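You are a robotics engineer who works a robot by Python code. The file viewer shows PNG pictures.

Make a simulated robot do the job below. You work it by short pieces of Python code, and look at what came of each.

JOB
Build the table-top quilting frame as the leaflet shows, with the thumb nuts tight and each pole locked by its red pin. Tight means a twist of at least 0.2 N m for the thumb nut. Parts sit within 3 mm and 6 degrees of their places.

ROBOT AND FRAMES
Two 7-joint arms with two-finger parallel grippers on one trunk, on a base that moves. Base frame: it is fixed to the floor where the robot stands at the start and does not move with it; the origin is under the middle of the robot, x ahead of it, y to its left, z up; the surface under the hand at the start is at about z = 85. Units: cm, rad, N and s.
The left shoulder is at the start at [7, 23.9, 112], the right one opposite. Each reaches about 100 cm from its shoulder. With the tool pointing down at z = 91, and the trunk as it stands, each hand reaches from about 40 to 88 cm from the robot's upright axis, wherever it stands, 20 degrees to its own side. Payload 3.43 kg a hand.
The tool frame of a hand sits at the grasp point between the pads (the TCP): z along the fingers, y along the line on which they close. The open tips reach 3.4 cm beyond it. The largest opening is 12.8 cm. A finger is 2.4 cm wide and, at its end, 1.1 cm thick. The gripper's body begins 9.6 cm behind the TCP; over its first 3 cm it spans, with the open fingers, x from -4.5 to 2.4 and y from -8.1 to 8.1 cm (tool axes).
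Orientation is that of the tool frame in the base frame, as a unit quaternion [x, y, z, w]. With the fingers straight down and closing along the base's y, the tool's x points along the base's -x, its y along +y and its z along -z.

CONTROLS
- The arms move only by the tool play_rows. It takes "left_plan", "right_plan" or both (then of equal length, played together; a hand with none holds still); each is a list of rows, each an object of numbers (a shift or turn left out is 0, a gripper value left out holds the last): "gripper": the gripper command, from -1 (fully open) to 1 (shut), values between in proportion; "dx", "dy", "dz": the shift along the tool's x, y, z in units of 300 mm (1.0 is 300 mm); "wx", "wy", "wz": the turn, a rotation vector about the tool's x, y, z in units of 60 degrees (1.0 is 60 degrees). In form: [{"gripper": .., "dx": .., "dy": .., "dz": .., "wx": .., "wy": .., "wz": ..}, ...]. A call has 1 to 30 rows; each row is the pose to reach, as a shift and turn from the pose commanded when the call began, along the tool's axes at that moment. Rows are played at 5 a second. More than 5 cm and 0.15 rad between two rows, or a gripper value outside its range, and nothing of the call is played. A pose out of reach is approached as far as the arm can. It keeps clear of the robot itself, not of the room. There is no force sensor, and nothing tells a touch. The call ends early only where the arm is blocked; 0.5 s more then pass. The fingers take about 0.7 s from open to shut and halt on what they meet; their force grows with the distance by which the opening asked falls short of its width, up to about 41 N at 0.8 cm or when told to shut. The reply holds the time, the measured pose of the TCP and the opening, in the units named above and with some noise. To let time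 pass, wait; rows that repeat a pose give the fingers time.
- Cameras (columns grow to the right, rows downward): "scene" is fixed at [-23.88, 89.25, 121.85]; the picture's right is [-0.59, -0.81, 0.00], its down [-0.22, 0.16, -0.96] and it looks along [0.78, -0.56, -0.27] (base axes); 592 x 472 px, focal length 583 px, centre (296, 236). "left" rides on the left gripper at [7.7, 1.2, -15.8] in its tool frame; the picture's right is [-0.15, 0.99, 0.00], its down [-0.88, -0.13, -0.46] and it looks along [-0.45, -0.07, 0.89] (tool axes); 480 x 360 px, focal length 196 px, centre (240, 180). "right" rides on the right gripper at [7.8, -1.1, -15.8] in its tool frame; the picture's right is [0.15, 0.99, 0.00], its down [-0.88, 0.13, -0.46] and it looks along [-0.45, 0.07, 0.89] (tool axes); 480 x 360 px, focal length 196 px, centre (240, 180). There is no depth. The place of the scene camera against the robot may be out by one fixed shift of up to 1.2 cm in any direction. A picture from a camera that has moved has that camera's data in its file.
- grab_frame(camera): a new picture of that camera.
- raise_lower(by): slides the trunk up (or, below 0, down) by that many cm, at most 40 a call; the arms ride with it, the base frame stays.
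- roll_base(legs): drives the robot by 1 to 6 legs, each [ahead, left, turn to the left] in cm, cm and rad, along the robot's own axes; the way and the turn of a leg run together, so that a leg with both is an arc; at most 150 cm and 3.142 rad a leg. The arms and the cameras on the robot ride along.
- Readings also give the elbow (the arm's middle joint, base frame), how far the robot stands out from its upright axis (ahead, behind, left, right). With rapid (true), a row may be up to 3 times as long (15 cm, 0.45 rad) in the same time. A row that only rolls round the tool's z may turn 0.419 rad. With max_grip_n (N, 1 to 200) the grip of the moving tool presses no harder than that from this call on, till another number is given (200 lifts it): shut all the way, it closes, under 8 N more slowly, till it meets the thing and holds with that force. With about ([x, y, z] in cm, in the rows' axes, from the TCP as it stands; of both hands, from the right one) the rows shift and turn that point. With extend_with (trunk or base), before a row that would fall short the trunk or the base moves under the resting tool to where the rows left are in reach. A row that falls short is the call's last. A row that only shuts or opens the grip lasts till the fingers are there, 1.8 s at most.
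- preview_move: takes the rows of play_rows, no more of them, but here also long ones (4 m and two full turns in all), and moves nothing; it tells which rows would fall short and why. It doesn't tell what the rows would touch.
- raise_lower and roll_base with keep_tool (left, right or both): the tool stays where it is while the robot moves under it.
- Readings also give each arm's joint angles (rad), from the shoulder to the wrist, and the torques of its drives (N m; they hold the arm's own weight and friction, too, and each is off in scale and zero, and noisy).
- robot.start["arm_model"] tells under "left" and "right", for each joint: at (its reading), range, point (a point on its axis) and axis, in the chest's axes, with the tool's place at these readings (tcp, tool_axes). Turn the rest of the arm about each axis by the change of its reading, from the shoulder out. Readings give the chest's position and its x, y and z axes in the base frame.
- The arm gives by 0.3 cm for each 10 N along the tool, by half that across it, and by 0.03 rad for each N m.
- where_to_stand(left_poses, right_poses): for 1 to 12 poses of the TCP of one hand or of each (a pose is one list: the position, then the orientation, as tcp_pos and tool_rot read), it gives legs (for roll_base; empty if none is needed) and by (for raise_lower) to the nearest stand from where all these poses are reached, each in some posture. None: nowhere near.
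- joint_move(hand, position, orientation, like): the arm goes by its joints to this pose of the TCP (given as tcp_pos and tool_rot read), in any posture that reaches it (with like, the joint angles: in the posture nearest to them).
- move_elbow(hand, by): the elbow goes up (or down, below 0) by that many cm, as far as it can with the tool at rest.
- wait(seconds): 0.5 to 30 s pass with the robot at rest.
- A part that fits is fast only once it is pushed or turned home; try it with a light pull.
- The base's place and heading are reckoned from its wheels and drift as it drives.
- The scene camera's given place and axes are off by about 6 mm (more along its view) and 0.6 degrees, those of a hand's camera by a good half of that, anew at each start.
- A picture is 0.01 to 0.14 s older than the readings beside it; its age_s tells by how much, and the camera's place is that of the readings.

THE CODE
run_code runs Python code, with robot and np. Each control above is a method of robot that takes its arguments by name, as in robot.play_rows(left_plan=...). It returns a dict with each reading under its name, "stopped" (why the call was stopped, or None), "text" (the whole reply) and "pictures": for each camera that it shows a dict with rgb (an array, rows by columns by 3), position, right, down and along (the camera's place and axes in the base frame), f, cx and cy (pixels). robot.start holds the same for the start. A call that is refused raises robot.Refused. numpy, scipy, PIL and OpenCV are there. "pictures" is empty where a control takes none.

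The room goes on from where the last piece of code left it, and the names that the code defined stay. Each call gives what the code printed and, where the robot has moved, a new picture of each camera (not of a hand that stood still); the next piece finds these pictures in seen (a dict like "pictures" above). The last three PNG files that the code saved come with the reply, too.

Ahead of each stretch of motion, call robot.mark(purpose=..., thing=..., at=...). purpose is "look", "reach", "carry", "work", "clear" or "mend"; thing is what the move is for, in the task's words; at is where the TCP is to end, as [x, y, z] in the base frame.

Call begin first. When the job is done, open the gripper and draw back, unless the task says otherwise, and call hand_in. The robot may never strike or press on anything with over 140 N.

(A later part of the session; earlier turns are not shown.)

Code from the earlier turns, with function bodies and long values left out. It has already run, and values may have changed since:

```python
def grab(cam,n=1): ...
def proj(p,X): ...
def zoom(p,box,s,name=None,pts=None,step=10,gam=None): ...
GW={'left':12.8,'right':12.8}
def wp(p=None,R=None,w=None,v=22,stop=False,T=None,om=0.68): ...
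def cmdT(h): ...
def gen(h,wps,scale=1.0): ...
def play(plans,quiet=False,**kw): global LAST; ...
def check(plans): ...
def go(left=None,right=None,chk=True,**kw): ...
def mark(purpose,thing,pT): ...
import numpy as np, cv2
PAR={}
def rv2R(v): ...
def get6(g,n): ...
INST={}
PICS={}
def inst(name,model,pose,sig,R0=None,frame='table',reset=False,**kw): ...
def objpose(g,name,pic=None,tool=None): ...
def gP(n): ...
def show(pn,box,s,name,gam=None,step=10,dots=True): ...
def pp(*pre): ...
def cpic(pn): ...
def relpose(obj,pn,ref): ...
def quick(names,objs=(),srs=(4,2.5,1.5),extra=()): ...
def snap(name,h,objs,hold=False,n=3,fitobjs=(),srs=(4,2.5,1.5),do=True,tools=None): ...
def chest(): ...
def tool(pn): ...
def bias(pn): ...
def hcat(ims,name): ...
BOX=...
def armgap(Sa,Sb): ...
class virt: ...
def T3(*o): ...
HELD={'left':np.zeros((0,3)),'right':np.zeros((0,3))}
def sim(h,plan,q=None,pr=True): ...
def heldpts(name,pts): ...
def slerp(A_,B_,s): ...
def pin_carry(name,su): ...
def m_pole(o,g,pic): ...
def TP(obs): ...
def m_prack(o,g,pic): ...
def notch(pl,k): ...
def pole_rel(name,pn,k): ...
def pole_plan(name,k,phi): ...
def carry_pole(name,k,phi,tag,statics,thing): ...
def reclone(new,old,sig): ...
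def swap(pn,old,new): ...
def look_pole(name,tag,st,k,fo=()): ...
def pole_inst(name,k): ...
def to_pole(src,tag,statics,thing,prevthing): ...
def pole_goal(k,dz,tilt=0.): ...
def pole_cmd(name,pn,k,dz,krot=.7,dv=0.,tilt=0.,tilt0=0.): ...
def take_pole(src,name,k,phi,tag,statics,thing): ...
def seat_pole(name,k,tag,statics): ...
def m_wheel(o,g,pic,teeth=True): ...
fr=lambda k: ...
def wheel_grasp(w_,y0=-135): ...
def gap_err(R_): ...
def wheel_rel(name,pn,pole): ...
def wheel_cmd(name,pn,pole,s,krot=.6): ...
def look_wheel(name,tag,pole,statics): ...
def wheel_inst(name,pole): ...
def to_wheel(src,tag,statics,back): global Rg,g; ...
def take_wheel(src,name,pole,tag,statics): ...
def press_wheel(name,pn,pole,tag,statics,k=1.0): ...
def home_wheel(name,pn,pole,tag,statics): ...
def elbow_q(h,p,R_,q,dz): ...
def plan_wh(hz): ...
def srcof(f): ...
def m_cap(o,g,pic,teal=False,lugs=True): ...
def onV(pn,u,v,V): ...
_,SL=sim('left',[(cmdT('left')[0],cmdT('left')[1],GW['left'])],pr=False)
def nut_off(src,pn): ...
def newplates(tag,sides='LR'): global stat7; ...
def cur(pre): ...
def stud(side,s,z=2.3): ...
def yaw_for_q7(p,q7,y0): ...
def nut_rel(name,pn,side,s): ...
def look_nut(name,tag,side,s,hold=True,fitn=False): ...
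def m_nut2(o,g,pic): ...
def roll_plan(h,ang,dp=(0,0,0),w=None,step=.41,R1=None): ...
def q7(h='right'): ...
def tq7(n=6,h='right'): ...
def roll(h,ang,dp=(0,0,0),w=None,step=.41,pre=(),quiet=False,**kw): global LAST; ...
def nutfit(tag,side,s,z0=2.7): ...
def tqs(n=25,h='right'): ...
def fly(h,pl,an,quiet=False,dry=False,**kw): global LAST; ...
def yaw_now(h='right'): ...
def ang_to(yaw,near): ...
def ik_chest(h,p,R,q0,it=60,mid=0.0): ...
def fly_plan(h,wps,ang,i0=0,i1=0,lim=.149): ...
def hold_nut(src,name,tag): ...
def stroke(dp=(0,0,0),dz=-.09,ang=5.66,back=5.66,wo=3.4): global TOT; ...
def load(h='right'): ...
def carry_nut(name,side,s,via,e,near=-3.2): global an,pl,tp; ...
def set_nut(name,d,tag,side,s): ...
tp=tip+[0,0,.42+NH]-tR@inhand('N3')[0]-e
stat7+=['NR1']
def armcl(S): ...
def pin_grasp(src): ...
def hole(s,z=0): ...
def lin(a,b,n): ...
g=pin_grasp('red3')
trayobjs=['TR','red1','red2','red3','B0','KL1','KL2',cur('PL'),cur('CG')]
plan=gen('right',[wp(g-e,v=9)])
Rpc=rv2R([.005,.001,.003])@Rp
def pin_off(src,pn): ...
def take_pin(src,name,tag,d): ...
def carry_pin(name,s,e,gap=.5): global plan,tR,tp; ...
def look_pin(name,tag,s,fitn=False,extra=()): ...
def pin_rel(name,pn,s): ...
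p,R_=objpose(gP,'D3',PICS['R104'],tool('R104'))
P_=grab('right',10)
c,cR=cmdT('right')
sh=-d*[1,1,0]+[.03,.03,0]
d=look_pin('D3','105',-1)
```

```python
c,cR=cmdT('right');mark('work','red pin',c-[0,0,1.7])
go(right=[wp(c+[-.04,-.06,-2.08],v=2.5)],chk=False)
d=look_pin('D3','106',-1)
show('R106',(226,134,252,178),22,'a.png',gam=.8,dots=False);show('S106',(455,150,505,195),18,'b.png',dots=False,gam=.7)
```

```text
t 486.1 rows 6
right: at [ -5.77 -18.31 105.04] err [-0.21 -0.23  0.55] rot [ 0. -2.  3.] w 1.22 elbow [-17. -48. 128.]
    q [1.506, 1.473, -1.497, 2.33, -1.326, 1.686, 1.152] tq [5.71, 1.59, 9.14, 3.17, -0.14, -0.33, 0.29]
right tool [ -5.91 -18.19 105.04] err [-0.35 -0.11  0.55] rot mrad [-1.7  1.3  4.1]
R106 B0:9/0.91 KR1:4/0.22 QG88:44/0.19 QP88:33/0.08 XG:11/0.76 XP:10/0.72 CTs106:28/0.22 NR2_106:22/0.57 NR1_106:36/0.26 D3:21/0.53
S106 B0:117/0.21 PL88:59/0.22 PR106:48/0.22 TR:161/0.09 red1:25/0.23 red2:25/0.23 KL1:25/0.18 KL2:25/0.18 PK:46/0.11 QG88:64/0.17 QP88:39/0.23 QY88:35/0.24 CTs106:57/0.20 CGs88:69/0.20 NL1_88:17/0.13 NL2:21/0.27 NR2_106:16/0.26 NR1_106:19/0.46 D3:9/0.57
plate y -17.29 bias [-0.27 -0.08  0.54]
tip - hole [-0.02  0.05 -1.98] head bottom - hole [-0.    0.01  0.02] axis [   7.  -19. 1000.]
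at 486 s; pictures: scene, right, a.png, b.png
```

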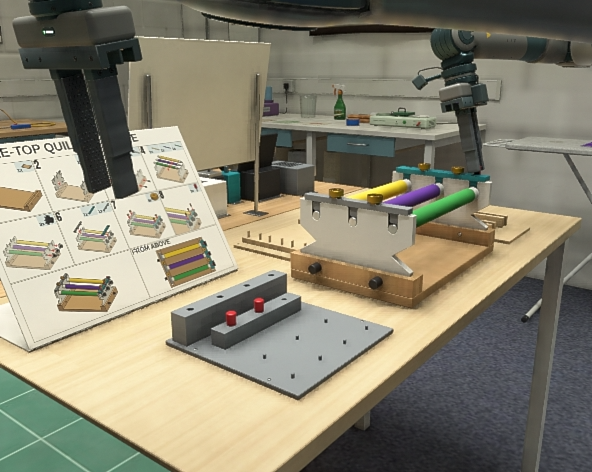

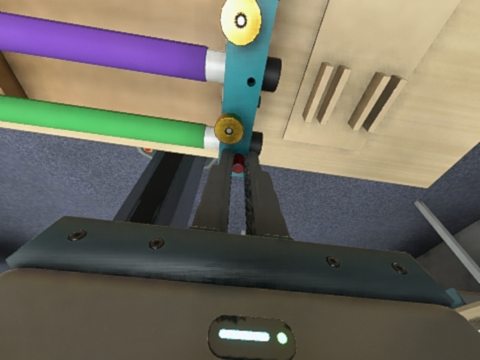

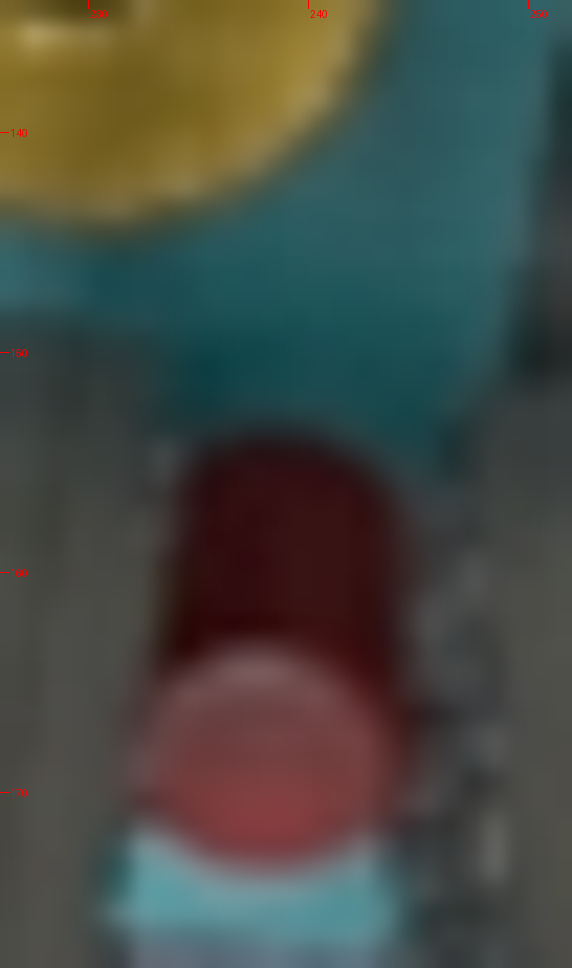

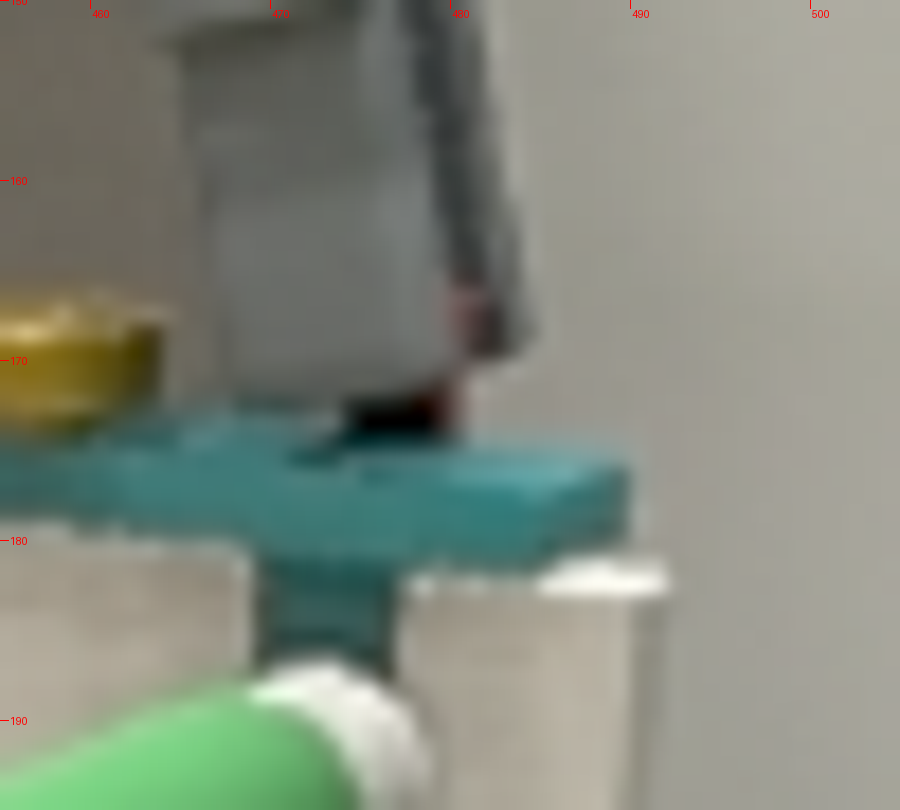

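```python
def pin_done(s,nm):
    HELD['right']=np.zeros((0,3));p=hole(s);BOX[nm]=([p[0]-.68,p[1]-.68,101],[p[0]+.68,p[1]+.68,102.92])
    inst(nm,'pin',[s*7.5,-PAR['cap.py'],1.02+PAR['red.h'],0,0,0],[.04,.04,.1,.01,.01,.001],frame=cur('PR'),reset=True,k='red');stat7.append(nm)
_np0=newplates
def newplates(tag,sides='LR'):
    pins=[o for o in stat7 if o.startswith('Z')];new=_np0(tag,sides)
    if 'R' in sides:
        for o in pins:
            nn=o[:2]+'_'+tag;inst(nn,'pin',get6(gP,o),[.04,.04,.1,.01,.01,.001],frame=cur('PR'),reset=True,k='red');stat7[stat7.index(o)]=nn;new.append(nn)
    return new
def to_pin(src,tag):
    global g
    c,cR=cmdT('right');g=pin_grasp(src);e=np.array([-.3,-.05,.16])
    pre=[wp(c+[0,0,.42],T=.15,stop=True),wp(w=2.7,T=.15,stop=True),wp(c+[.6,0,4.2],v=16)]
    rest=[wp((c[0]*.3+3,5,109.5),slerp(cR,Rpc,.5),v=24),wp((4,g[1]-5,108),Rpc,v=24),wp(g-e+[0,0,7],v=20),wp(g-e,v=9)]
    plan=gen('right',pre+rest);q,S=sim('right',plan);print(min(armcl(S)),armgap(S,SL));assert min(armcl(S))>5 and armgap(S,SL)[0]>4;check({'right':plan})
    mark('reach','red pin',g);play({'right':plan})
    snap('R'+tag,'right',trayobjs);return pin_off(src,'R'+tag)
pin_done(-1,'Z1')
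_,SL=sim('left',[(cmdT('left')[0],cmdT('left')[1],GW['left'])],pr=False)
d=to_pin('red2','107')
```

```text
right 24 rows; margin (0.19, 4, 0) q end [ 1.38 -0.04 -1.63  1.12 -1.46  1.47  1.43] elbow [  3.   7. 120.] {'fing-PR': (1.1, 0), 'fing-QG': (2.2, 0), 'fing-XG': (1.4, 0), 'fing-sR1': (0.6, 0), 'fing-CTs': (0.1, 0), 'fing-Z1': (0.2, 1), 'fing-sL2': (2.7, 12), 'fing-holder': (1.2, 23), 'fing-red2': (0.6, 22), 'fing-redh': (0.5, 23), 'fing-red1': (2.6, 22), 'fing-tray': (2.4, 23)}
9.7 (np.float64(14.0), 21)
t 491.7 rows 24
right: at [ 3.44 40.06 92.05] err [-0.25 -0.01  0.09] rot [1. 0. 2.] w 2.75 elbow [  3.   7. 120.]
    q [1.393, -0.023, -1.646, 1.173, -1.449, 1.456, 1.456] tq [20.87, 1.16, 13.19, 2.61, 0.06, -0.08, 0.17]
right tool [ 3.3  40.13 92.01] err [-0.38  0.06  0.05] rot mrad [-0.2  0.9  1.5]
R107 TR:115/0.18 red1:24/0.12 red2:24/0.16 B0:31/0.09 KL1:23/0.25 KL2:20/0.34 Fright:37/0.26
wanted-tool [ 0.15 -0.07  0.05] head top in tool [-0.31  0.08  2.2 ] bias (array([-0.45,  0.02,  0.11]), array([-0.,  0.,  0.]))
at 492 s; pictures: scene, right
```

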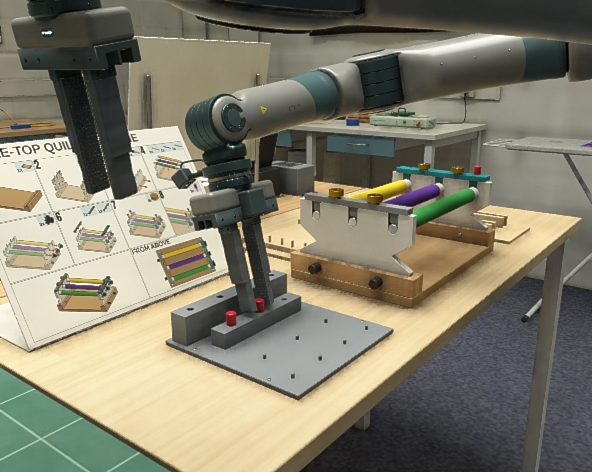

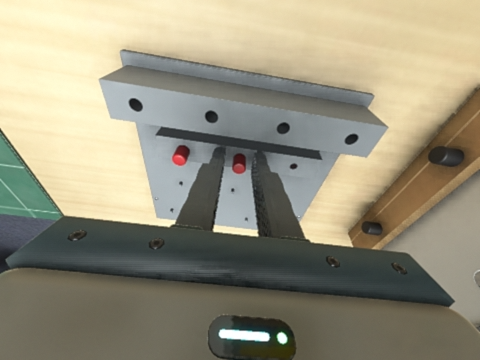

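```python
take_pin('red2','D2','108',np.zeros(3))
carry_pin('D2',0,np.array([-.26,-.08,.05]),.55)
mark('carry','red pin',tp-[0,0,2.5]);play({'right':plan})
d=look_pin('D2','109',0,True)
show('R109',(226,134,252,178),22,'a.png',gam=.8,dots=False);show('S109',(420,140,470,185),18,'b.png',dots=False,gam=.7)
```

```text
t 492.9 rows 1
right: at [ 3.43 40.11 92.03] err [-0.25  0.04  0.07] rot [-1.  0.  3.] w 1.23 elbow [  3.   7. 120.]
    q [1.393, -0.024, -1.646, 1.169, -1.449, 1.457, 1.454] tq [20.76, 1.33, 12.53, 3.07, 0.05, -0.04, 0.32]
right tool [ 3.2  40.15 92.03] err [-0.48  0.08  0.08] rot mrad [-3.2  0.3  1.2]
R108 TR:112/0.16 red1:24/0.16 B0:31/0.08 KL1:23/0.23 KL2:20/0.42
R108 TR:112/0.16 red1:24/0.16 B0:31/0.08 KL1:23/0.23 KL2:20/0.42 D2:20/0.39
D2 x=-0.329(0.030) y=0.046(0.032) z=2.169(0.039) a=0.0005(0.010) b=0.0015(0.014) c=-0.0001(0.010)
right 22 rows; margin (0.2, 6, 17) q end [ 1.56  1.35 -1.48  2.09 -1.31  1.77  1.06] elbow [-12. -45. 128.] {'held-table': (1.4, 0), 'fing-holder': (1.3, 0), 'held-holder': (2.2, 0), 'fing-redh': (0.6, 0), 'held-redh': (0.0, 0), 'fing-tray': (2.7, 0), 'held-tray': (0.5, 0), 'held-sR2': (1.9, 21), 'held-CTs': (0.5, 21), 'held-PR': (1.6, 21), 'held-sR1': (2.5, 21), 'fing-sR2': (1.6, 21), 'held-QP': (2.6, 21), 'held-XP': (1.8, 21), 'fing-sR1': (2.6, 21), 'fing-CTs': (2.7, 21)}
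10.0
t 498.4 rows 22
right: at [  1.81 -17.98 107.6 ] err [-0.04 -0.02  0.18] rot [-3. -1.  2.] w 1.23 elbow [-13. -45. 128.]
    q [1.47, 1.354, -1.401, 2.105, -1.326, 1.775, 1.061] tq [10.34, 3.44, 14.14, 2.83, 0.19, 0.28, 0.27]
right tool [  1.56 -18.01 107.48] err [-0.29 -0.05  0.06] rot mrad [-3.7  0.8  2.8]
R109 B0:56/0.21 PL88:11/0.53 PR109:18/0.09 KR1:2/0.86 QG88:49/0.17 QP88:50/0.18 QY88:43/0.36 XG:1/0.07 XP:9/0.37 XY:8/0.37 CTs109:47/0.16 NR2_109:37/0.27 NR1_109:8/0.21 Z1_109:14/0.19 D2:21/0.42
S109 B0:117/0.20 PL88:59/0.22 PR109:40/0.19 TR:163/0.09 red1:25/0.23 KL1:25/0.19 KL2:25/0.14 PK:46/0.11 QG88:64/0.17 QP88:42/0.36 QY88:34/0.22 CTs109:62/0.21 CGs88:68/0.21 NL1_88:17/0.15 NL2:22/0.26 NR2_109:14/0.22 NR1_109:19/0.38 Z1_109:10/0.10 D2:11/0.27
plate y -17.37 bias [-0.22 -0.11  0.1 ]
tip - hole [-0.    0.06  0.65] head bottom - hole [0.01 0.06 2.65] axis [   6.    1. 1000.]
at 498 s; pictures: scene, right, a.png, b.png
```

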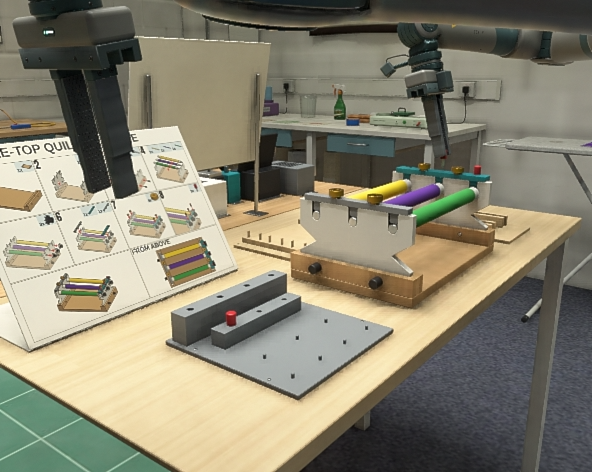

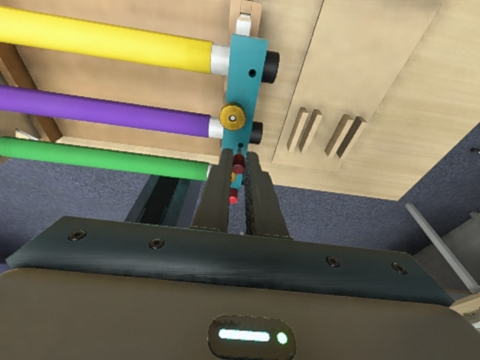

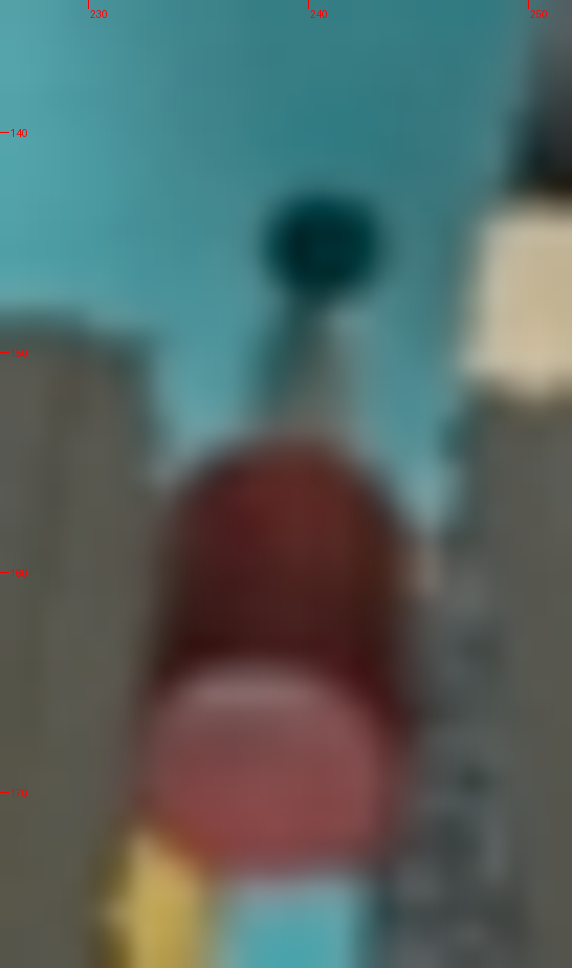

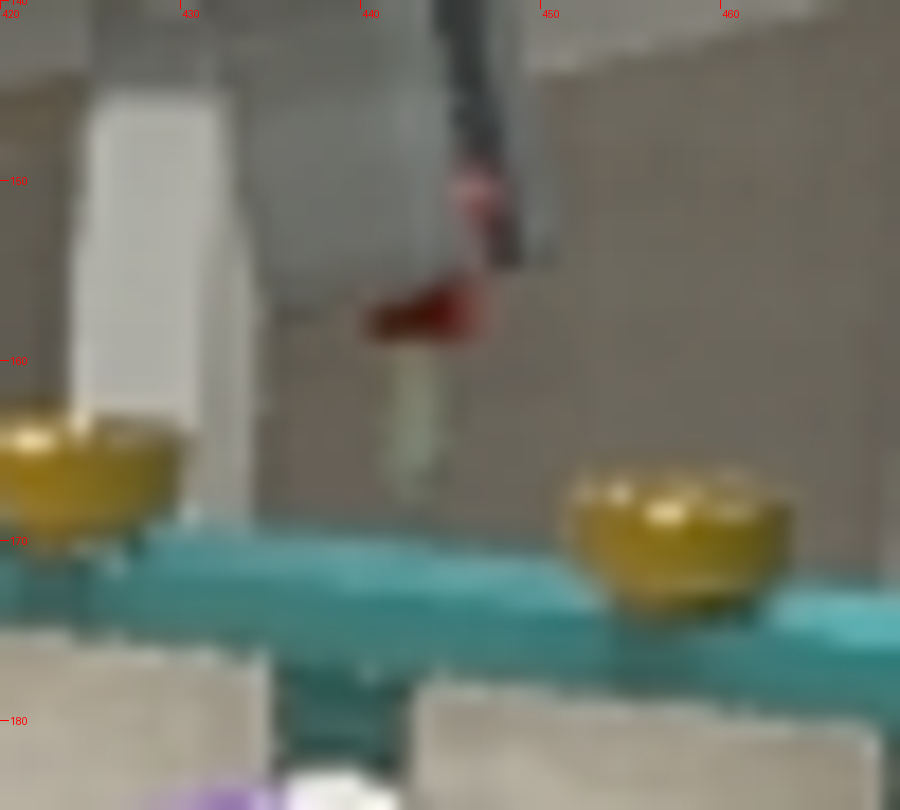

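```python
def set_pin(name,d,tag,s):
    c,cR=cmdT('right');sh=-d*[1,1,0];mark('work','red pin',c+sh-[0,0,d[2]+2])
    go(right=[wp(c+sh+[0,0,-.2],T=.15),wp(c+sh+[0,0,-d[2]-.55],v=2.5)],chk=False)
    d2=look_pin(name,tag+'a',s)
    if d2[2]>-.35: print('NOT IN');return False
    c,cR=cmdT('right')
    go(right=[wp(c+[-d2[0]*.5,-d2[1]*.5,-2.0-d2[2]-.4],v=2.5)],chk=False)
    look_pin(name,tag+'b',s);hcat([zoom(cpic(n),(226,134,252,178),18,gam=.7) for n in('R'+tag+'a','R'+tag+'b')],'a.png');return True
set_pin('D2',d+[0,.02,0],'110',0)
show('S110b',(420,150,490,190),16,'b.png',dots=False,gam=.7)
```

```text
t 499.7 rows 5
right: at [  1.7  -18.   106.25] err [-0.15  0.04  0.03] rot [-3. -1.  2.] w 1.23 elbow [-12. -45. 128.]
    q [1.445, 1.356, -1.41, 2.107, -1.349, 1.751, 1.054] tq [10.23, 4.04, 13.51, 2.24, 0.05, 0.04, 0.21]
right tool [  1.62 -17.94 106.39] err [-0.23  0.1   0.17] rot mrad [-3.2  0.4  3.1]
R110a B0:46/0.28 PL88:4/0.89 PR110a:18/0.21 QG88:43/0.10 QP88:46/0.16 QY88:40/0.28 XG:1/0.46 XP:12/0.66 XY:8/0.35 CTs110a:41/0.23 NR2_110a:44/0.25 NR1_110a:11/0.18 Z1_110a:14/0.14 D2:19/0.42
S110a B0:115/0.21 PL88:59/0.23 PR110a:40/0.16 TR:163/0.09 red1:25/0.24 KL1:25/0.19 KL2:25/0.15 PK:46/0.11 QG88:65/0.15 QP88:37/0.27 QY88:35/0.21 CTs110a:65/0.21 CGs88:69/0.20 NL1_88:17/0.14 NL2:21/0.30 NR2_110a:15/0.25 NR1_110a:20/0.26 Z1_110a:10/0.10 D2:12/0.29
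plate y -17.32 bias [-0.2 -0.   0.1]
tip - hole [ 0.02  0.04 -0.54] head bottom - hole [0.03 0.06 1.46] axis [   5.    7. 1000.]
t 501.2 rows 6
right: at [  1.79 -18.02 104.81] err [-0.06  0.04  0.45] rot [-3. -1.  2.] w 1.23 elbow [-12. -45. 127.]
    q [1.415, 1.356, -1.422, 2.101, -1.374, 1.721, 1.042] tq [7.58, 3.26, 9.25, 2.6, -0.4, -0.51, 0.17]
right tool [  1.56 -17.86 104.85] err [-0.28  0.2   0.49] rot mrad [-2.9  1.8  3.8]
R110b B0:51/0.23 PL88:1/1.07 PR110b:18/0.22 QG88:42/0.14 QP88:39/0.17 QY88:35/0.32 XG:1/0.23 XP:12/0.41 XY:15/0.41 CTs110b:32/0.18 NR2_110b:43/0.27 NR1_110b:12/0.19 Z1_110b:8/0.14 D2:21/0.33
S110b B0:129/0.20 PL88:59/0.22 PR110b:40/0.21 TR:162/0.09 red1:25/0.24 KL1:25/0.19 KL2:25/0.15 PK:46/0.11 QG88:62/0.16 QP88:37/0.21 QY88:30/0.18 CTs110b:62/0.27 CGs88:69/0.23 NL1_88:18/0.13 NL2:21/0.20 NR2_110b:16/0.34 NR1_110b:21/0.42 Z1_110b:10/0.18 D2:6/0.48
plate y -17.18 bias [-0.27  0.14  0.47]
tip - hole [-0.08  0.01 -2.04] head bottom - hole [-0.07  0.02 -0.04] axis [   6.    6. 1000.]
at 501 s; pictures: scene, right, a.png, b.png
```

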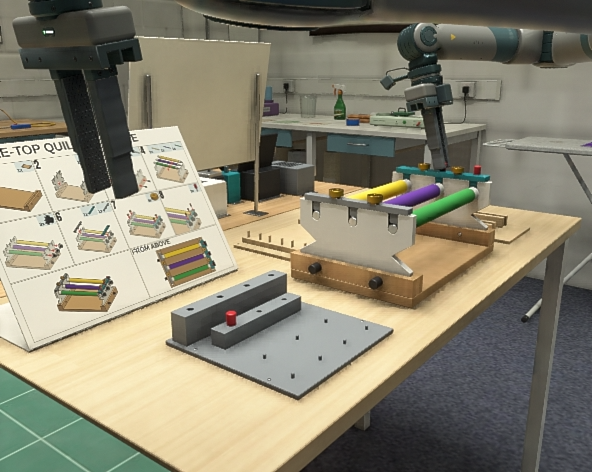

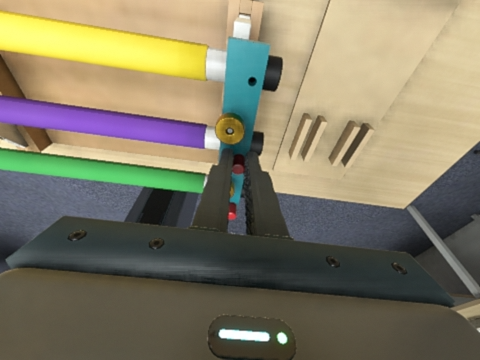

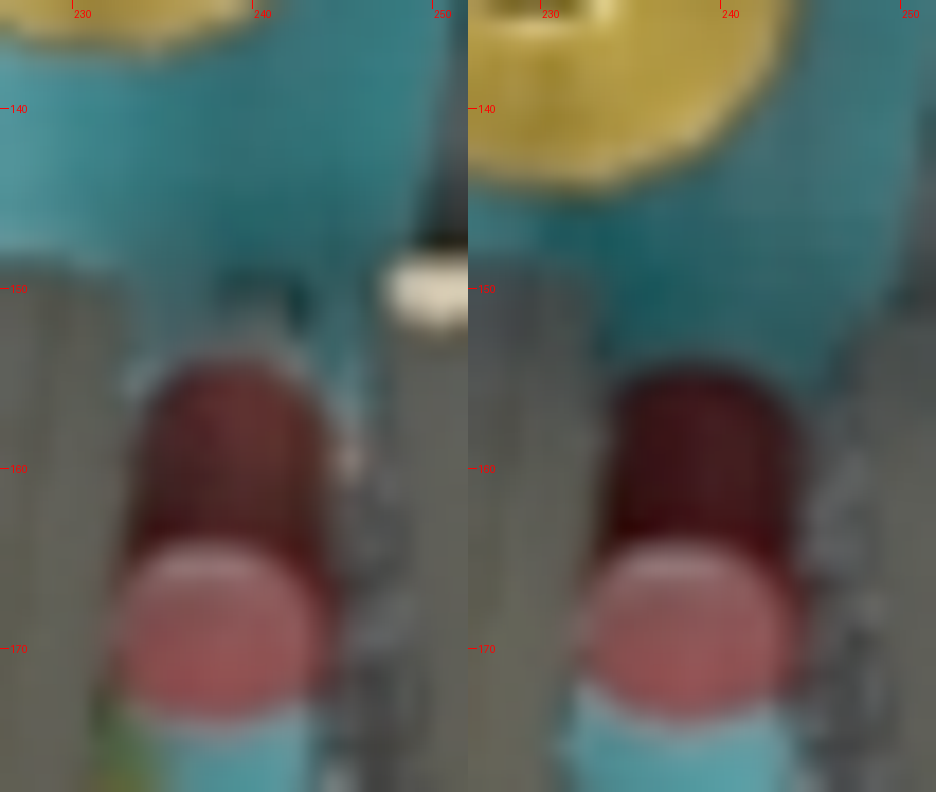

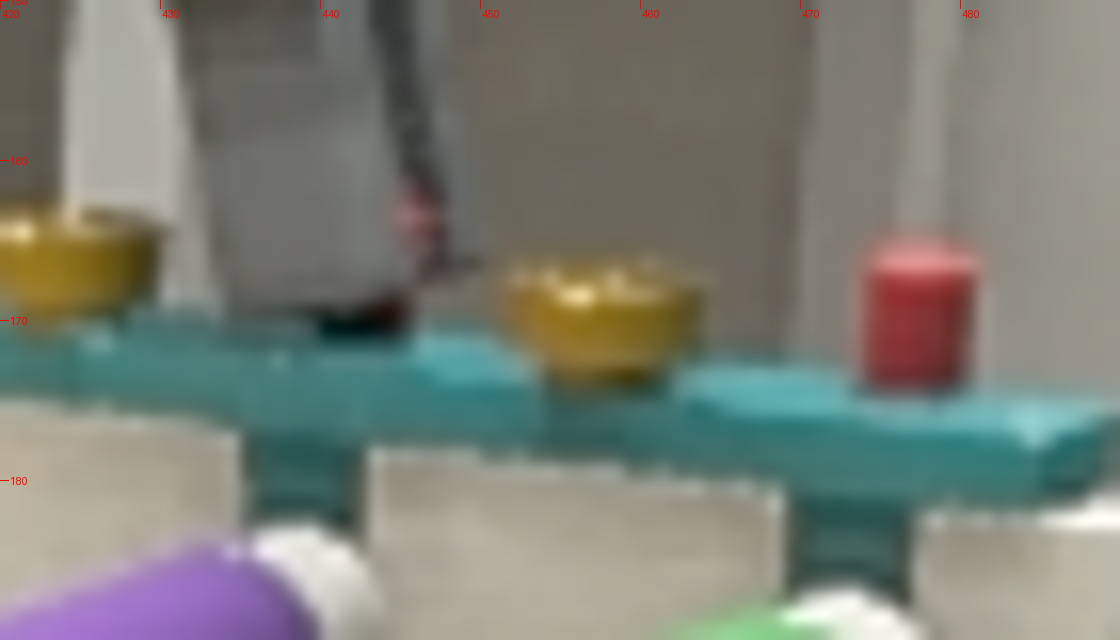

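```python
pin_done(0,'Z2')
d=to_pin('red1','111')
```

```text
right 25 rows; margin (0.18, 2, 23) q end [ 1.34 -0.22 -1.58  0.83 -1.5   1.51  1.32] elbow [ -1.  14. 119.] {'fing-PR': (1.0, 0), 'fing-QP': (2.1, 0), 'fing-XP': (1.3, 0), 'fing-sR1': (1.7, 0), 'fing-sR2': (0.6, 0), 'fing-CTs': (0.0, 0), 'fing-Z2': (0.3, 0), 'fing-sL2': (2.7, 12), 'fing-holder': (1.2, 23), 'fing-red1': (0.6, 23), 'fing-redh': (0.5, 24), 'fing-tray': (2.4, 24)}
10.1 (np.float64(8.2), 22)
t 507.6 rows 25
right: at [ 3.73 45.79 91.99] err [ 0.02 -0.08  0.03] rot [-4.  1. -1.] w 2.74 elbow [ -0.  14. 120.]
    q [1.361, -0.195, -1.614, 0.883, -1.475, 1.489, 1.346] tq [21.15, 0.35, 12.11, 3.7, -0.03, 0.16, 0.27]
right tool [ 3.53 45.85 92.05] err [-0.18 -0.02  0.09] rot mrad [-4.6  0.4 -0.3]
R111 TR:117/0.20 red1:24/0.18 B0:22/0.06 KL1:24/0.36 Fright:34/0.20
wanted-tool [-0.06  0.06  0.11] head top in tool [-0.53 -0.06  2.2 ] bias (array([-0.24, -0.11,  0.05]), array([-0.,  0., -0.]))
at 508 s; pictures: scene, right
```

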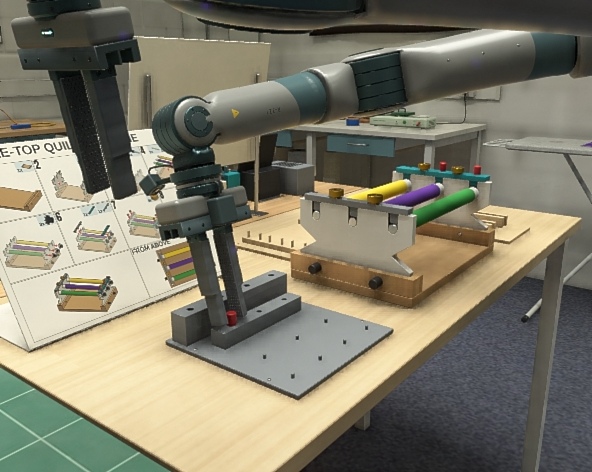

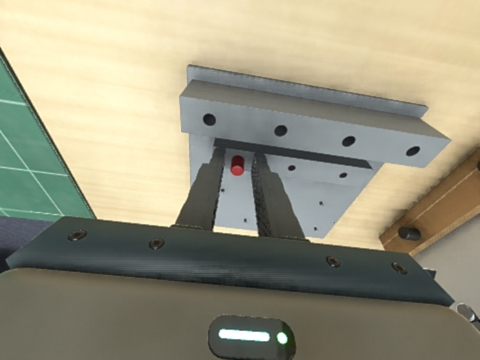

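```python
take_pin('red1','D1','112',np.zeros(3))
carry_pin('D1',1,np.array([-.22,-.06,.08]),.55)
mark('carry','red pin',tp-[0,0,2.5]);play({'right':plan})
d=look_pin('D1','113',1,True)
show('R113',(226,134,252,178),22,'a.png',gam=.8,dots=False);show('S113',(390,135,440,180),18,'b.png',dots=False,gam=.7)
```

```text
t 508.2 rows 1
right: at [ 3.71 45.83 92.09] err [ 0.01 -0.03  0.13] rot [-6.  1. -1.] w 1.2 elbow [  0.  13. 120.]
    q [1.361, -0.197, -1.614, 0.881, -1.475, 1.491, 1.346] tq [20.92, -1.0, 11.58, 3.14, 0.14, 0.05, 0.19]
right tool [ 3.48 45.88 92.03] err [-0.23  0.02  0.07] rot mrad [-5.9  1.4 -0.2]
R112 TR:115/0.22 B0:22/0.10 KL1:24/0.23
R112 TR:115/0.22 B0:22/0.10 KL1:24/0.23 D1:16/0.29
D1 x=-0.505(0.029) y=-0.033(0.043) z=2.165(0.039) a=0.0003(0.010) b=0.0020(0.014) c=-0.0001(0.010)
right 23 rows; margin (0.16, 6, 17) q end [ 1.51  1.23 -1.45  1.83 -1.37  1.8   0.92] elbow [ -8. -42. 128.] {'held-table': (1.5, 0), 'fing-holder': (1.2, 0), 'held-holder': (2.4, 1), 'fing-redh': (0.6, 0), 'held-redh': (0.0, 0), 'fing-tray': (2.7, 0), 'held-tray': (0.6, 0), 'held-CTs': (0.5, 22), 'held-PR': (1.5, 22), 'held-QY': (2.6, 22), 'held-XY': (1.8, 22), 'fing-sR2': (2.7, 22), 'held-sR2': (2.5, 22), 'fing-CTs': (2.6, 22)}
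10.7
t 514.1 rows 23
right: at [  9.25 -18.19 107.38] err [-0.27 -0.29  0.06] rot [ 2.  1. -0.] w 1.2 elbow [ -9. -42. 128.]
    q [1.459, 1.237, -1.386, 1.852, -1.372, 1.817, 0.929] tq [12.94, 2.42, 14.05, 2.73, 0.02, 0.18, 0.29]
right tool [  9.12 -18.   107.34] err [-0.4  -0.1   0.01] rot mrad [2.2 0.2 2.2]
R113 B0:93/0.29 PL88:9/0.33 PR113:18/0.22 KR2:15/0.47 PK:20/0.30 QG88:58/0.19 QP88:48/0.13 QY88:51/0.29 XG:8/0.50 XP:1/0.06 XY:17/0.63 CTs113:35/0.10 CGs88:9/0.34 NR2_113:7/0.15 NR1_113:9/0.29 Z1_113:4/0.10 Z2_113:12/0.32 D1:16/0.37
S113 B0:117/0.19 PL88:59/0.20 PR113:41/0.16 TR:164/0.09 KL1:25/0.19 KL2:25/0.18 PK:46/0.11 QG88:65/0.16 QP88:42/0.28 QY88:35/0.22 CTs113:60/0.22 CGs88:69/0.20 NL1_88:18/0.11 NL2:22/0.29 NR2_113:15/0.23 NR1_113:20/0.34 Z1_113:10/0.17 Z2_113:12/0.33 D1:11/0.56
plate y -17.34 bias [-0.35 -0.08 -0.1 ]
tip - hole [-0.15  0.18  0.39] head bottom - hole [-0.13  0.17  2.39] axis [   7.   -1. 1000.]
at 514 s; pictures: scene, right, a.png, b.png
```

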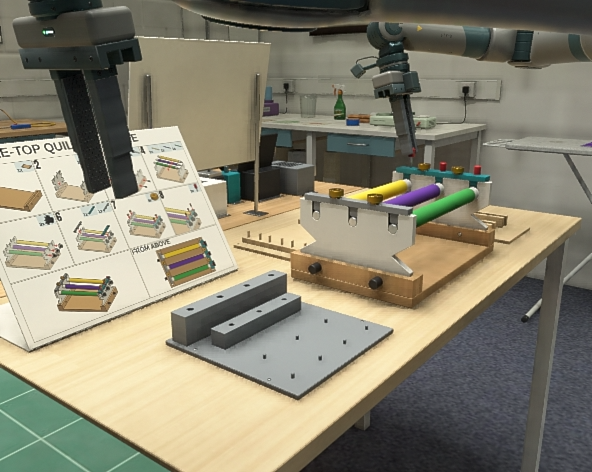

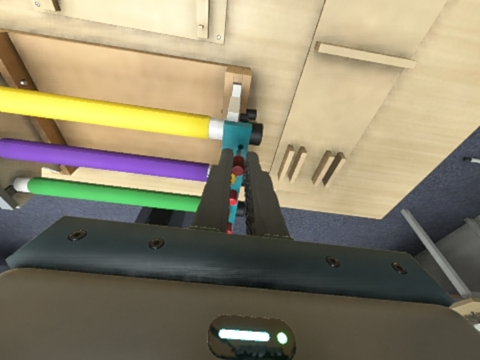

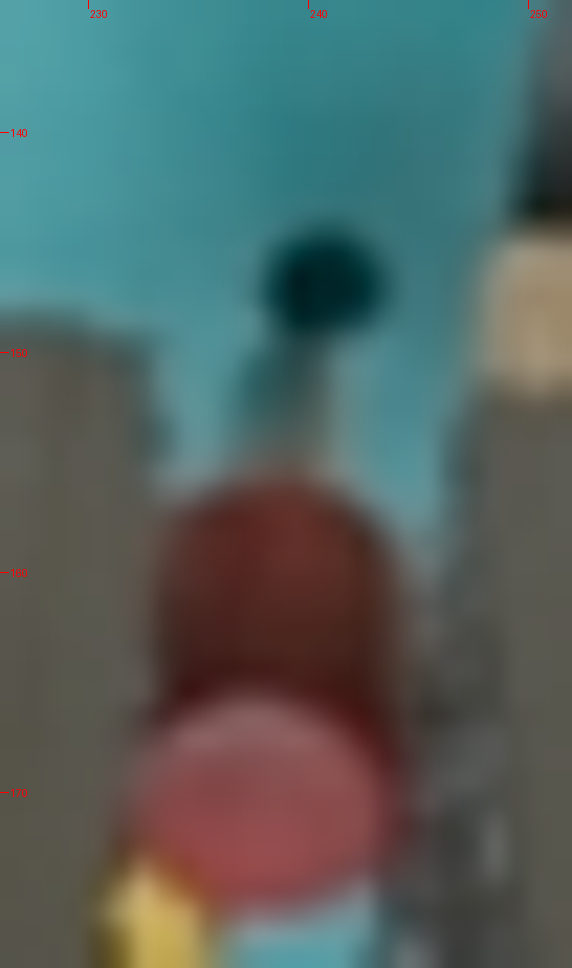

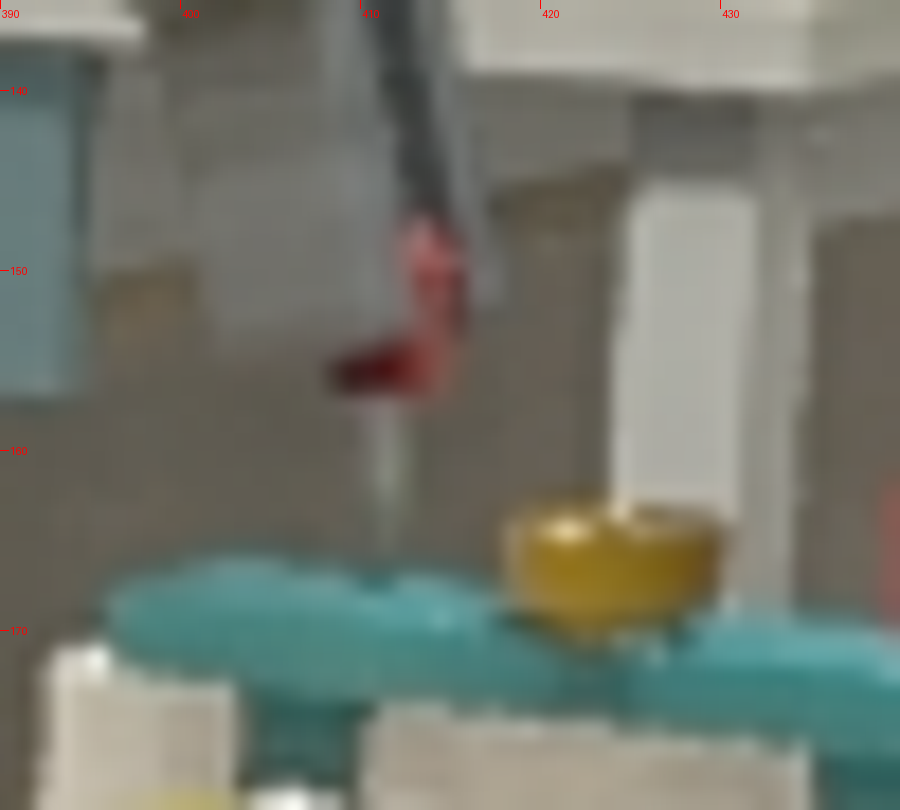

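```python
c,cR=cmdT('right');sh=-d*[1,1,0];mark('work','red pin',c+sh-[0,0,d[2]+2])
go(right=[wp(c+sh+[0,0,-.03],T=.3),wp(c+sh+[0,0,-d[2]-.6],v=2)],chk=False)
d2=look_pin('D1','114a',1)
if d2[2]<-.35:
    c,cR=cmdT('right')
    go(right=[wp(c+[-d2[0]*.5,-d2[1]*.5-.04,-2.0-d2[2]-.42],v=2.5)],chk=False)
    look_pin('D1','114b',1);hcat([zoom(cpic(n),(226,134,252,178),18,gam=.7) for n in('R114a','R114b')],'a.png')
    show('S114b',(390,150,490,190),13,'b.png',dots=False,gam=.7)
```

```text
t 515.6 rows 6
right: at [  9.54 -18.15 106.27] err [-0.13 -0.07 -0.06] rot [ 2.  1. -0.] w 1.2 elbow [ -8. -42. 127.]
    q [1.443, 1.237, -1.389, 1.847, -1.384, 1.803, 0.918] tq [12.26, 4.31, 14.32, 2.88, -0.02, 0.12, 0.14]
right tool [  9.23 -18.01 106.57] err [-0.44  0.07  0.25] rot mrad [2.3 0.1 1.1]
R114a B0:78/0.29 PL88:7/0.48 PR114a:18/0.24 KR2:15/0.50 PK:19/0.26 QG88:54/0.41 QP88:45/0.21 QY88:51/0.32 XG:14/0.60 XP:1/0.17 XY:15/1.04 CTs114a:35/0.15 CGs88:4/0.44 NR2_114a:10/0.24 NR1_114a:6/0.19 Z2_114a:11/0.29 D1:15/0.34
S114a B0:117/0.19 PL88:59/0.21 PR114a:40/0.16 TR:165/0.10 KL1:25/0.18 KL2:25/0.18 PK:47/0.11 QG88:65/0.16 QP88:37/0.27 QY88:34/0.22 CTs114a:61/0.23 CGs88:69/0.19 NL1_88:19/0.13 NL2:22/0.29 NR2_114a:15/0.23 NR1_114a:19/0.21 Z1_114a:10/0.18 Z2_114a:13/0.28 D1:10/0.12
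plate y -17.32 bias [-0.36 -0.03  0.08]
tip - hole [-0.01  0.01 -0.42] head bottom - hole [0.01 0.01 1.58] axis [   8.    3. 1000.]
t 517.0 rows 6
right: at [  9.4  -18.19 104.96] err [-0.27 -0.07  0.63] rot [ 2.  3. -0.] w 1.2 elbow [ -9. -42. 126.]
    q [1.414, 1.236, -1.398, 1.84, -1.405, 1.773, 0.904] tq [9.76, 3.92, 11.57, 2.75, -0.53, -0.43, 0.25]
right tool [  9.28 -18.02 104.88] err [-0.4   0.1   0.56] rot mrad [3.  3.3 1.3]
R114b B0:72/0.25 PL88:4/0.49 PR114b:17/0.32 KR2:20/0.54 PK:19/0.18 QG88:47/0.21 QP88:41/0.14 QY88:47/0.29 XG:13/0.75 XP:3/0.11 XY:13/0.99 CTs114b:19/0.09 NR2_114b:9/0.26 NR1_114b:5/0.21 Z2_114b:13/0.32 D1:17/0.34
S114b B0:117/0.21 PL88:59/0.21 PR114b:38/0.14 TR:164/0.10 KL1:25/0.19 KL2:25/0.17 PK:46/0.11 QG88:65/0.15 QP88:37/0.26 QY88:34/0.20 CTs114b:65/0.23 CGs88:68/0.15 NL1_88:18/0.10 NL2:22/0.31 NR2_114b:15/0.36 NR1_114b:20/0.27 Z1_114b:9/0.13 Z2_114b:13/0.31 D1:3/0.77
plate y -17.34 bias [-0.37 -0.01  0.42]
tip - hole [-0.04 -0.02 -2.07] head bottom - hole [-0.01 -0.01 -0.07] axis [  11.    5. 1000.]
at 517 s; pictures: scene, right, a.png, b.png
```

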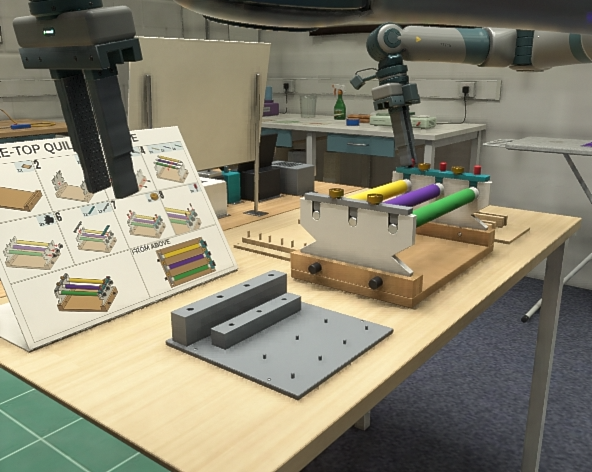

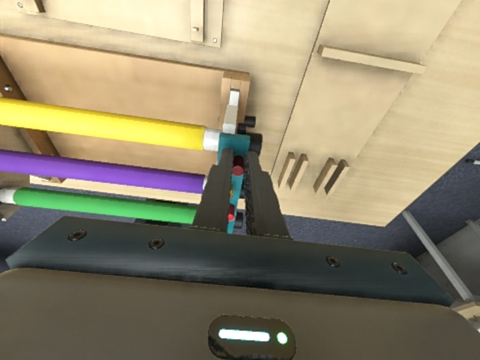

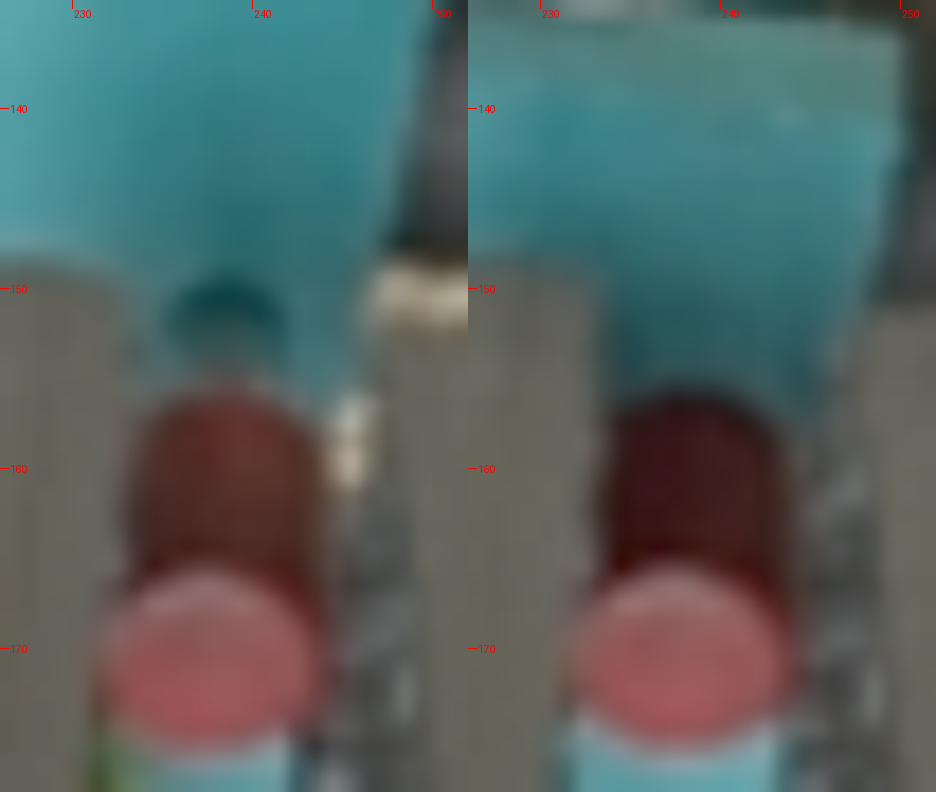

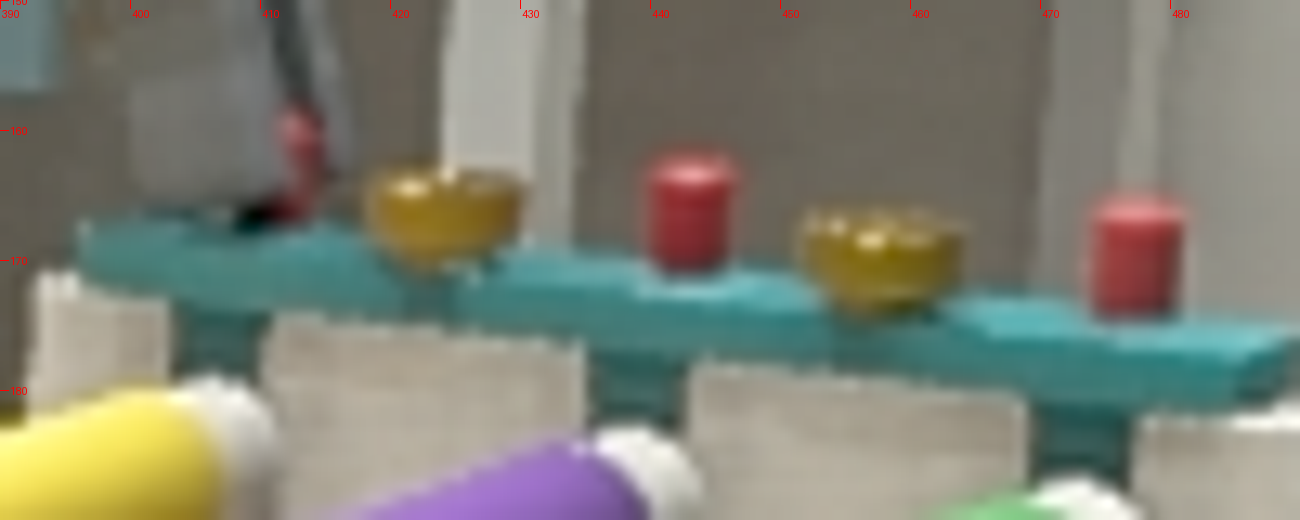

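```python
def refit(pics,tag):
    new=[]
    for q_ in('QG','QP','QY'):
        reclone(q_+tag,q_+'88',[.02,.3,.02,.001,0,.001]);new.append(q_+tag)
        w='X'+q_[1];v=get6(gP,w);inst(w+tag,'wheel',[v[0],v[1],v[2],0,0,0],[.03,.03,.3,.005,.005,.15],R0=rv2R(v[3:])@INST[w]['R0'],frame=q_+tag,reset=True);new.append(w+tag)
    m={**{q_+'88':q_+tag for q_ in('QG','QP','QY')},**{w:w+tag for w in('XG','XP','XY')}}
    for n in pics: PICS[n]['objs']=[m.get(o,o) for o in PICS[n]['objs']]
    quick(pics,new,srs=(3,2,1.5))
    for q_ in 'GPY':
        pw,Rw=objpose(gP,'X'+q_+tag);pb,Rb=objpose(gP,'B0');face=Rb.T@(pw-Rw[:,2]*PAR['wh.h']-pb)
        print(q_,'pole y',round(PAR['Q'+q_+tag+'.y'],2),'wheel inner face y',round(face[1],2),'teeth to',round(face[1]-PAR['wh.t'],2),'along pole',round(PAR['X'+q_+tag+'.z']+PAR['wh.h'],2),'gap off',round(np.degrees(gap_err(Rw)),1))
refit(['R100','S100','R101','S101'],'a');print(PAR['PR101.y'])
refit(['R109','S109','R110a','S110a','R113','S113','R114a','S114a'],'b');print(PAR['PR113.y'])
show('R101',(110,95,310,180),7,'a.png',gam=.55,dots=False);show('R113',(215,85,285,160),12,'b.png',gam=.5,dots=False)
```

```text
R100 B0:24/0.27 PR100:7/0.08 KR1:15/0.45 KR2:11/0.28 PK:46/0.14 QGa:3/0.12 QPa:3/0.08 QYa:19/0.10 XGa:33/0.38 XPa:23/0.41 XYa:29/0.34 CTs100:74/0.15 NR2_100:37/0.23 N3:24/0.76
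S100 B0:129/0.20 PL88:59/0.24 PR100:36/0.18 TR:158/0.08 red1:25/0.24 red2:25/0.23 red3:23/0.26 KL1:25/0.22 KL2:25/0.16 PK:46/0.11 QGa:61/0.09 QPa:38/0.18 QYa:31/0.23 CTs100:62/0.22 CGs88:67/0.23 NL1_88:19/0.16 NL2:22/0.19 NR2_100:17/0.23 N3:8/0.43
R101 B0:26/0.26 PR101:7/0.11 KR1:15/0.44 KR2:11/0.28 PK:47/0.14 QGa:4/0.07 QPa:3/0.80 QYa:18/0.10 XGa:29/0.31 XPa:25/0.40 XYa:29/0.35 CTs101:75/0.16 NR2_101:37/0.19 N3:26/0.44
S101 B0:117/0.22 PL88:59/0.22 PR101:36/0.18 TR:159/0.09 red1:25/0.24 red2:25/0.23 red3:23/0.26 KL1:25/0.20 KL2:25/0.16 PK:46/0.11 QGa:64/0.09 QPa:38/0.11 QYa:33/0.22 CTs101:59/0.23 CGs88:68/0.21 NL1_88:17/0.16 NL2:21/0.23 NR2_101:15/0.10 N3:8/0.46
G pole y -0.17 wheel inner face y -18.3 teeth to -19.15 along pole -18.13 gap off -3.7
P pole y -0.23 wheel inner face y -18.15 teeth to -19.0 along pole -17.92 gap off 7.1
Y pole y -0.14 wheel inner face y -18.25 teeth to -19.1 along pole -18.11 gap off -2.3
-17.310319651896638
R109 B0:55/0.24 PL88:11/0.36 PR109:18/0.18 QGb:48/0.14 QPb:51/0.17 QYb:42/0.18 XGb:1/0.45 XPb:16/0.25 XYb:15/0.27 CTs109:46/0.13 NR2_109:37/0.30 NR1_109:9/0.20 Z1_109:14/0.19 D2:21/0.42
S109 B0:117/0.20 PL88:59/0.22 PR109:41/0.18 TR:163/0.09 red1:25/0.23 KL1:25/0.19 KL2:25/0.14 PK:46/0.11 QGb:64/0.11 QPb:44/0.23 QYb:33/0.17 CTs109:63/0.21 CGs88:67/0.21 NL1_88:17/0.15 NL2:22/0.26 NR2_109:15/0.22 NR1_109:19/0.28 Z1_109:10/0.10 D2:11/0.40
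R110a B0:48/0.24 PL88:5/0.39 PR110a:18/0.13 QGb:43/0.09 QPb:47/0.14 QYb:40/0.27 XGb:1/0.08 XPb:15/0.16 XYb:14/0.17 CTs110a:44/0.22 NR2_110a:44/0.25 NR1_110a:11/0.25 Z1_110a:12/0.19 D2:19/0.42
S110a B0:115/0.21 PL88:59/0.23 PR110a:40/0.16 TR:163/0.09 red1:25/0.24 KL1:25/0.19 KL2:25/0.15 PK:46/0.11 QGb:65/0.09 QPb:44/0.21 QYb:34/0.18 CTs110a:64/0.21 CGs88:68/0.21 NL1_88:17/0.14 NL2:21/0.30 NR2_110a:16/0.28 NR1_110a:20/0.26 Z1_110a:10/0.10 D2:12/0.21
R113 B0:94/0.23 PL88:9/0.17 PR113:19/0.20 KR2:14/0.47 PK:20/0.23 QGb:58/0.14 QPb:48/0.10 QYb:51/0.14 XGb:10/0.32 XPb:1/0.01 XYb:20/0.26 CTs113:34/0.20 CGs88:9/0.29 NR2_113:7/0.11 NR1_113:9/0.33 Z1_113:4/0.16 Z2_113:12/0.38 D1:17/0.38
S113 B0:117/0.19 PL88:59/0.20 PR113:41/0.16 TR:164/0.09 KL1:25/0.19 KL2:25/0.18 PK:46/0.11 QGb:65/0.11 QPb:44/0.22 QYb:33/0.18 CTs113:59/0.23 CGs88:68/0.20 NL1_88:18/0.11 NL2:22/0.29 NR2_113:14/0.25 NR1_113:20/0.34 Z1_113:10/0.17 Z2_113:12/0.33 D1:11/0.40
R114a B0:78/0.24 PL88:7/0.22 PR114a:20/0.24 KR2:15/0.43 PK:19/0.20 QGb:54/0.41 QPb:46/0.20 QYb:50/0.18 XGb:10/0.24 XPb:1/0.05 XYb:23/0.24 CTs114a:34/0.12 CGs88:4/0.30 NR2_114a:10/0.23 NR1_114a:5/0.19 Z2_114a:11/0.21 D1:16/0.35
S114a B0:117/0.19 PL88:59/0.21 PR114a:40/0.16 TR:165/0.10 KL1:25/0.18 KL2:25/0.18 PK:47/0.11 QGb:65/0.12 QPb:44/0.20 QYb:33/0.19 CTs114a:61/0.23 CGs88:68/0.20 NL1_88:19/0.13 NL2:22/0.29 NR2_114a:15/0.23 NR1_114a:19/0.21 Z1_114a:10/0.18 Z2_114a:13/0.27 D1:10/0.19
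G pole y -0.17 wheel inner face y -18.26 teeth to -19.11 along pole -18.09 gap off 0.5
P pole y -0.14 wheel inner face y -18.3 teeth to -19.15 along pole -18.16 gap off -0.0
Y pole y -0.13 wheel inner face y -18.27 teeth to -19.12 along pole -18.14 gap off 1.0
-17.33804916616324
at 517 s; pictures: a.png, b.png
```

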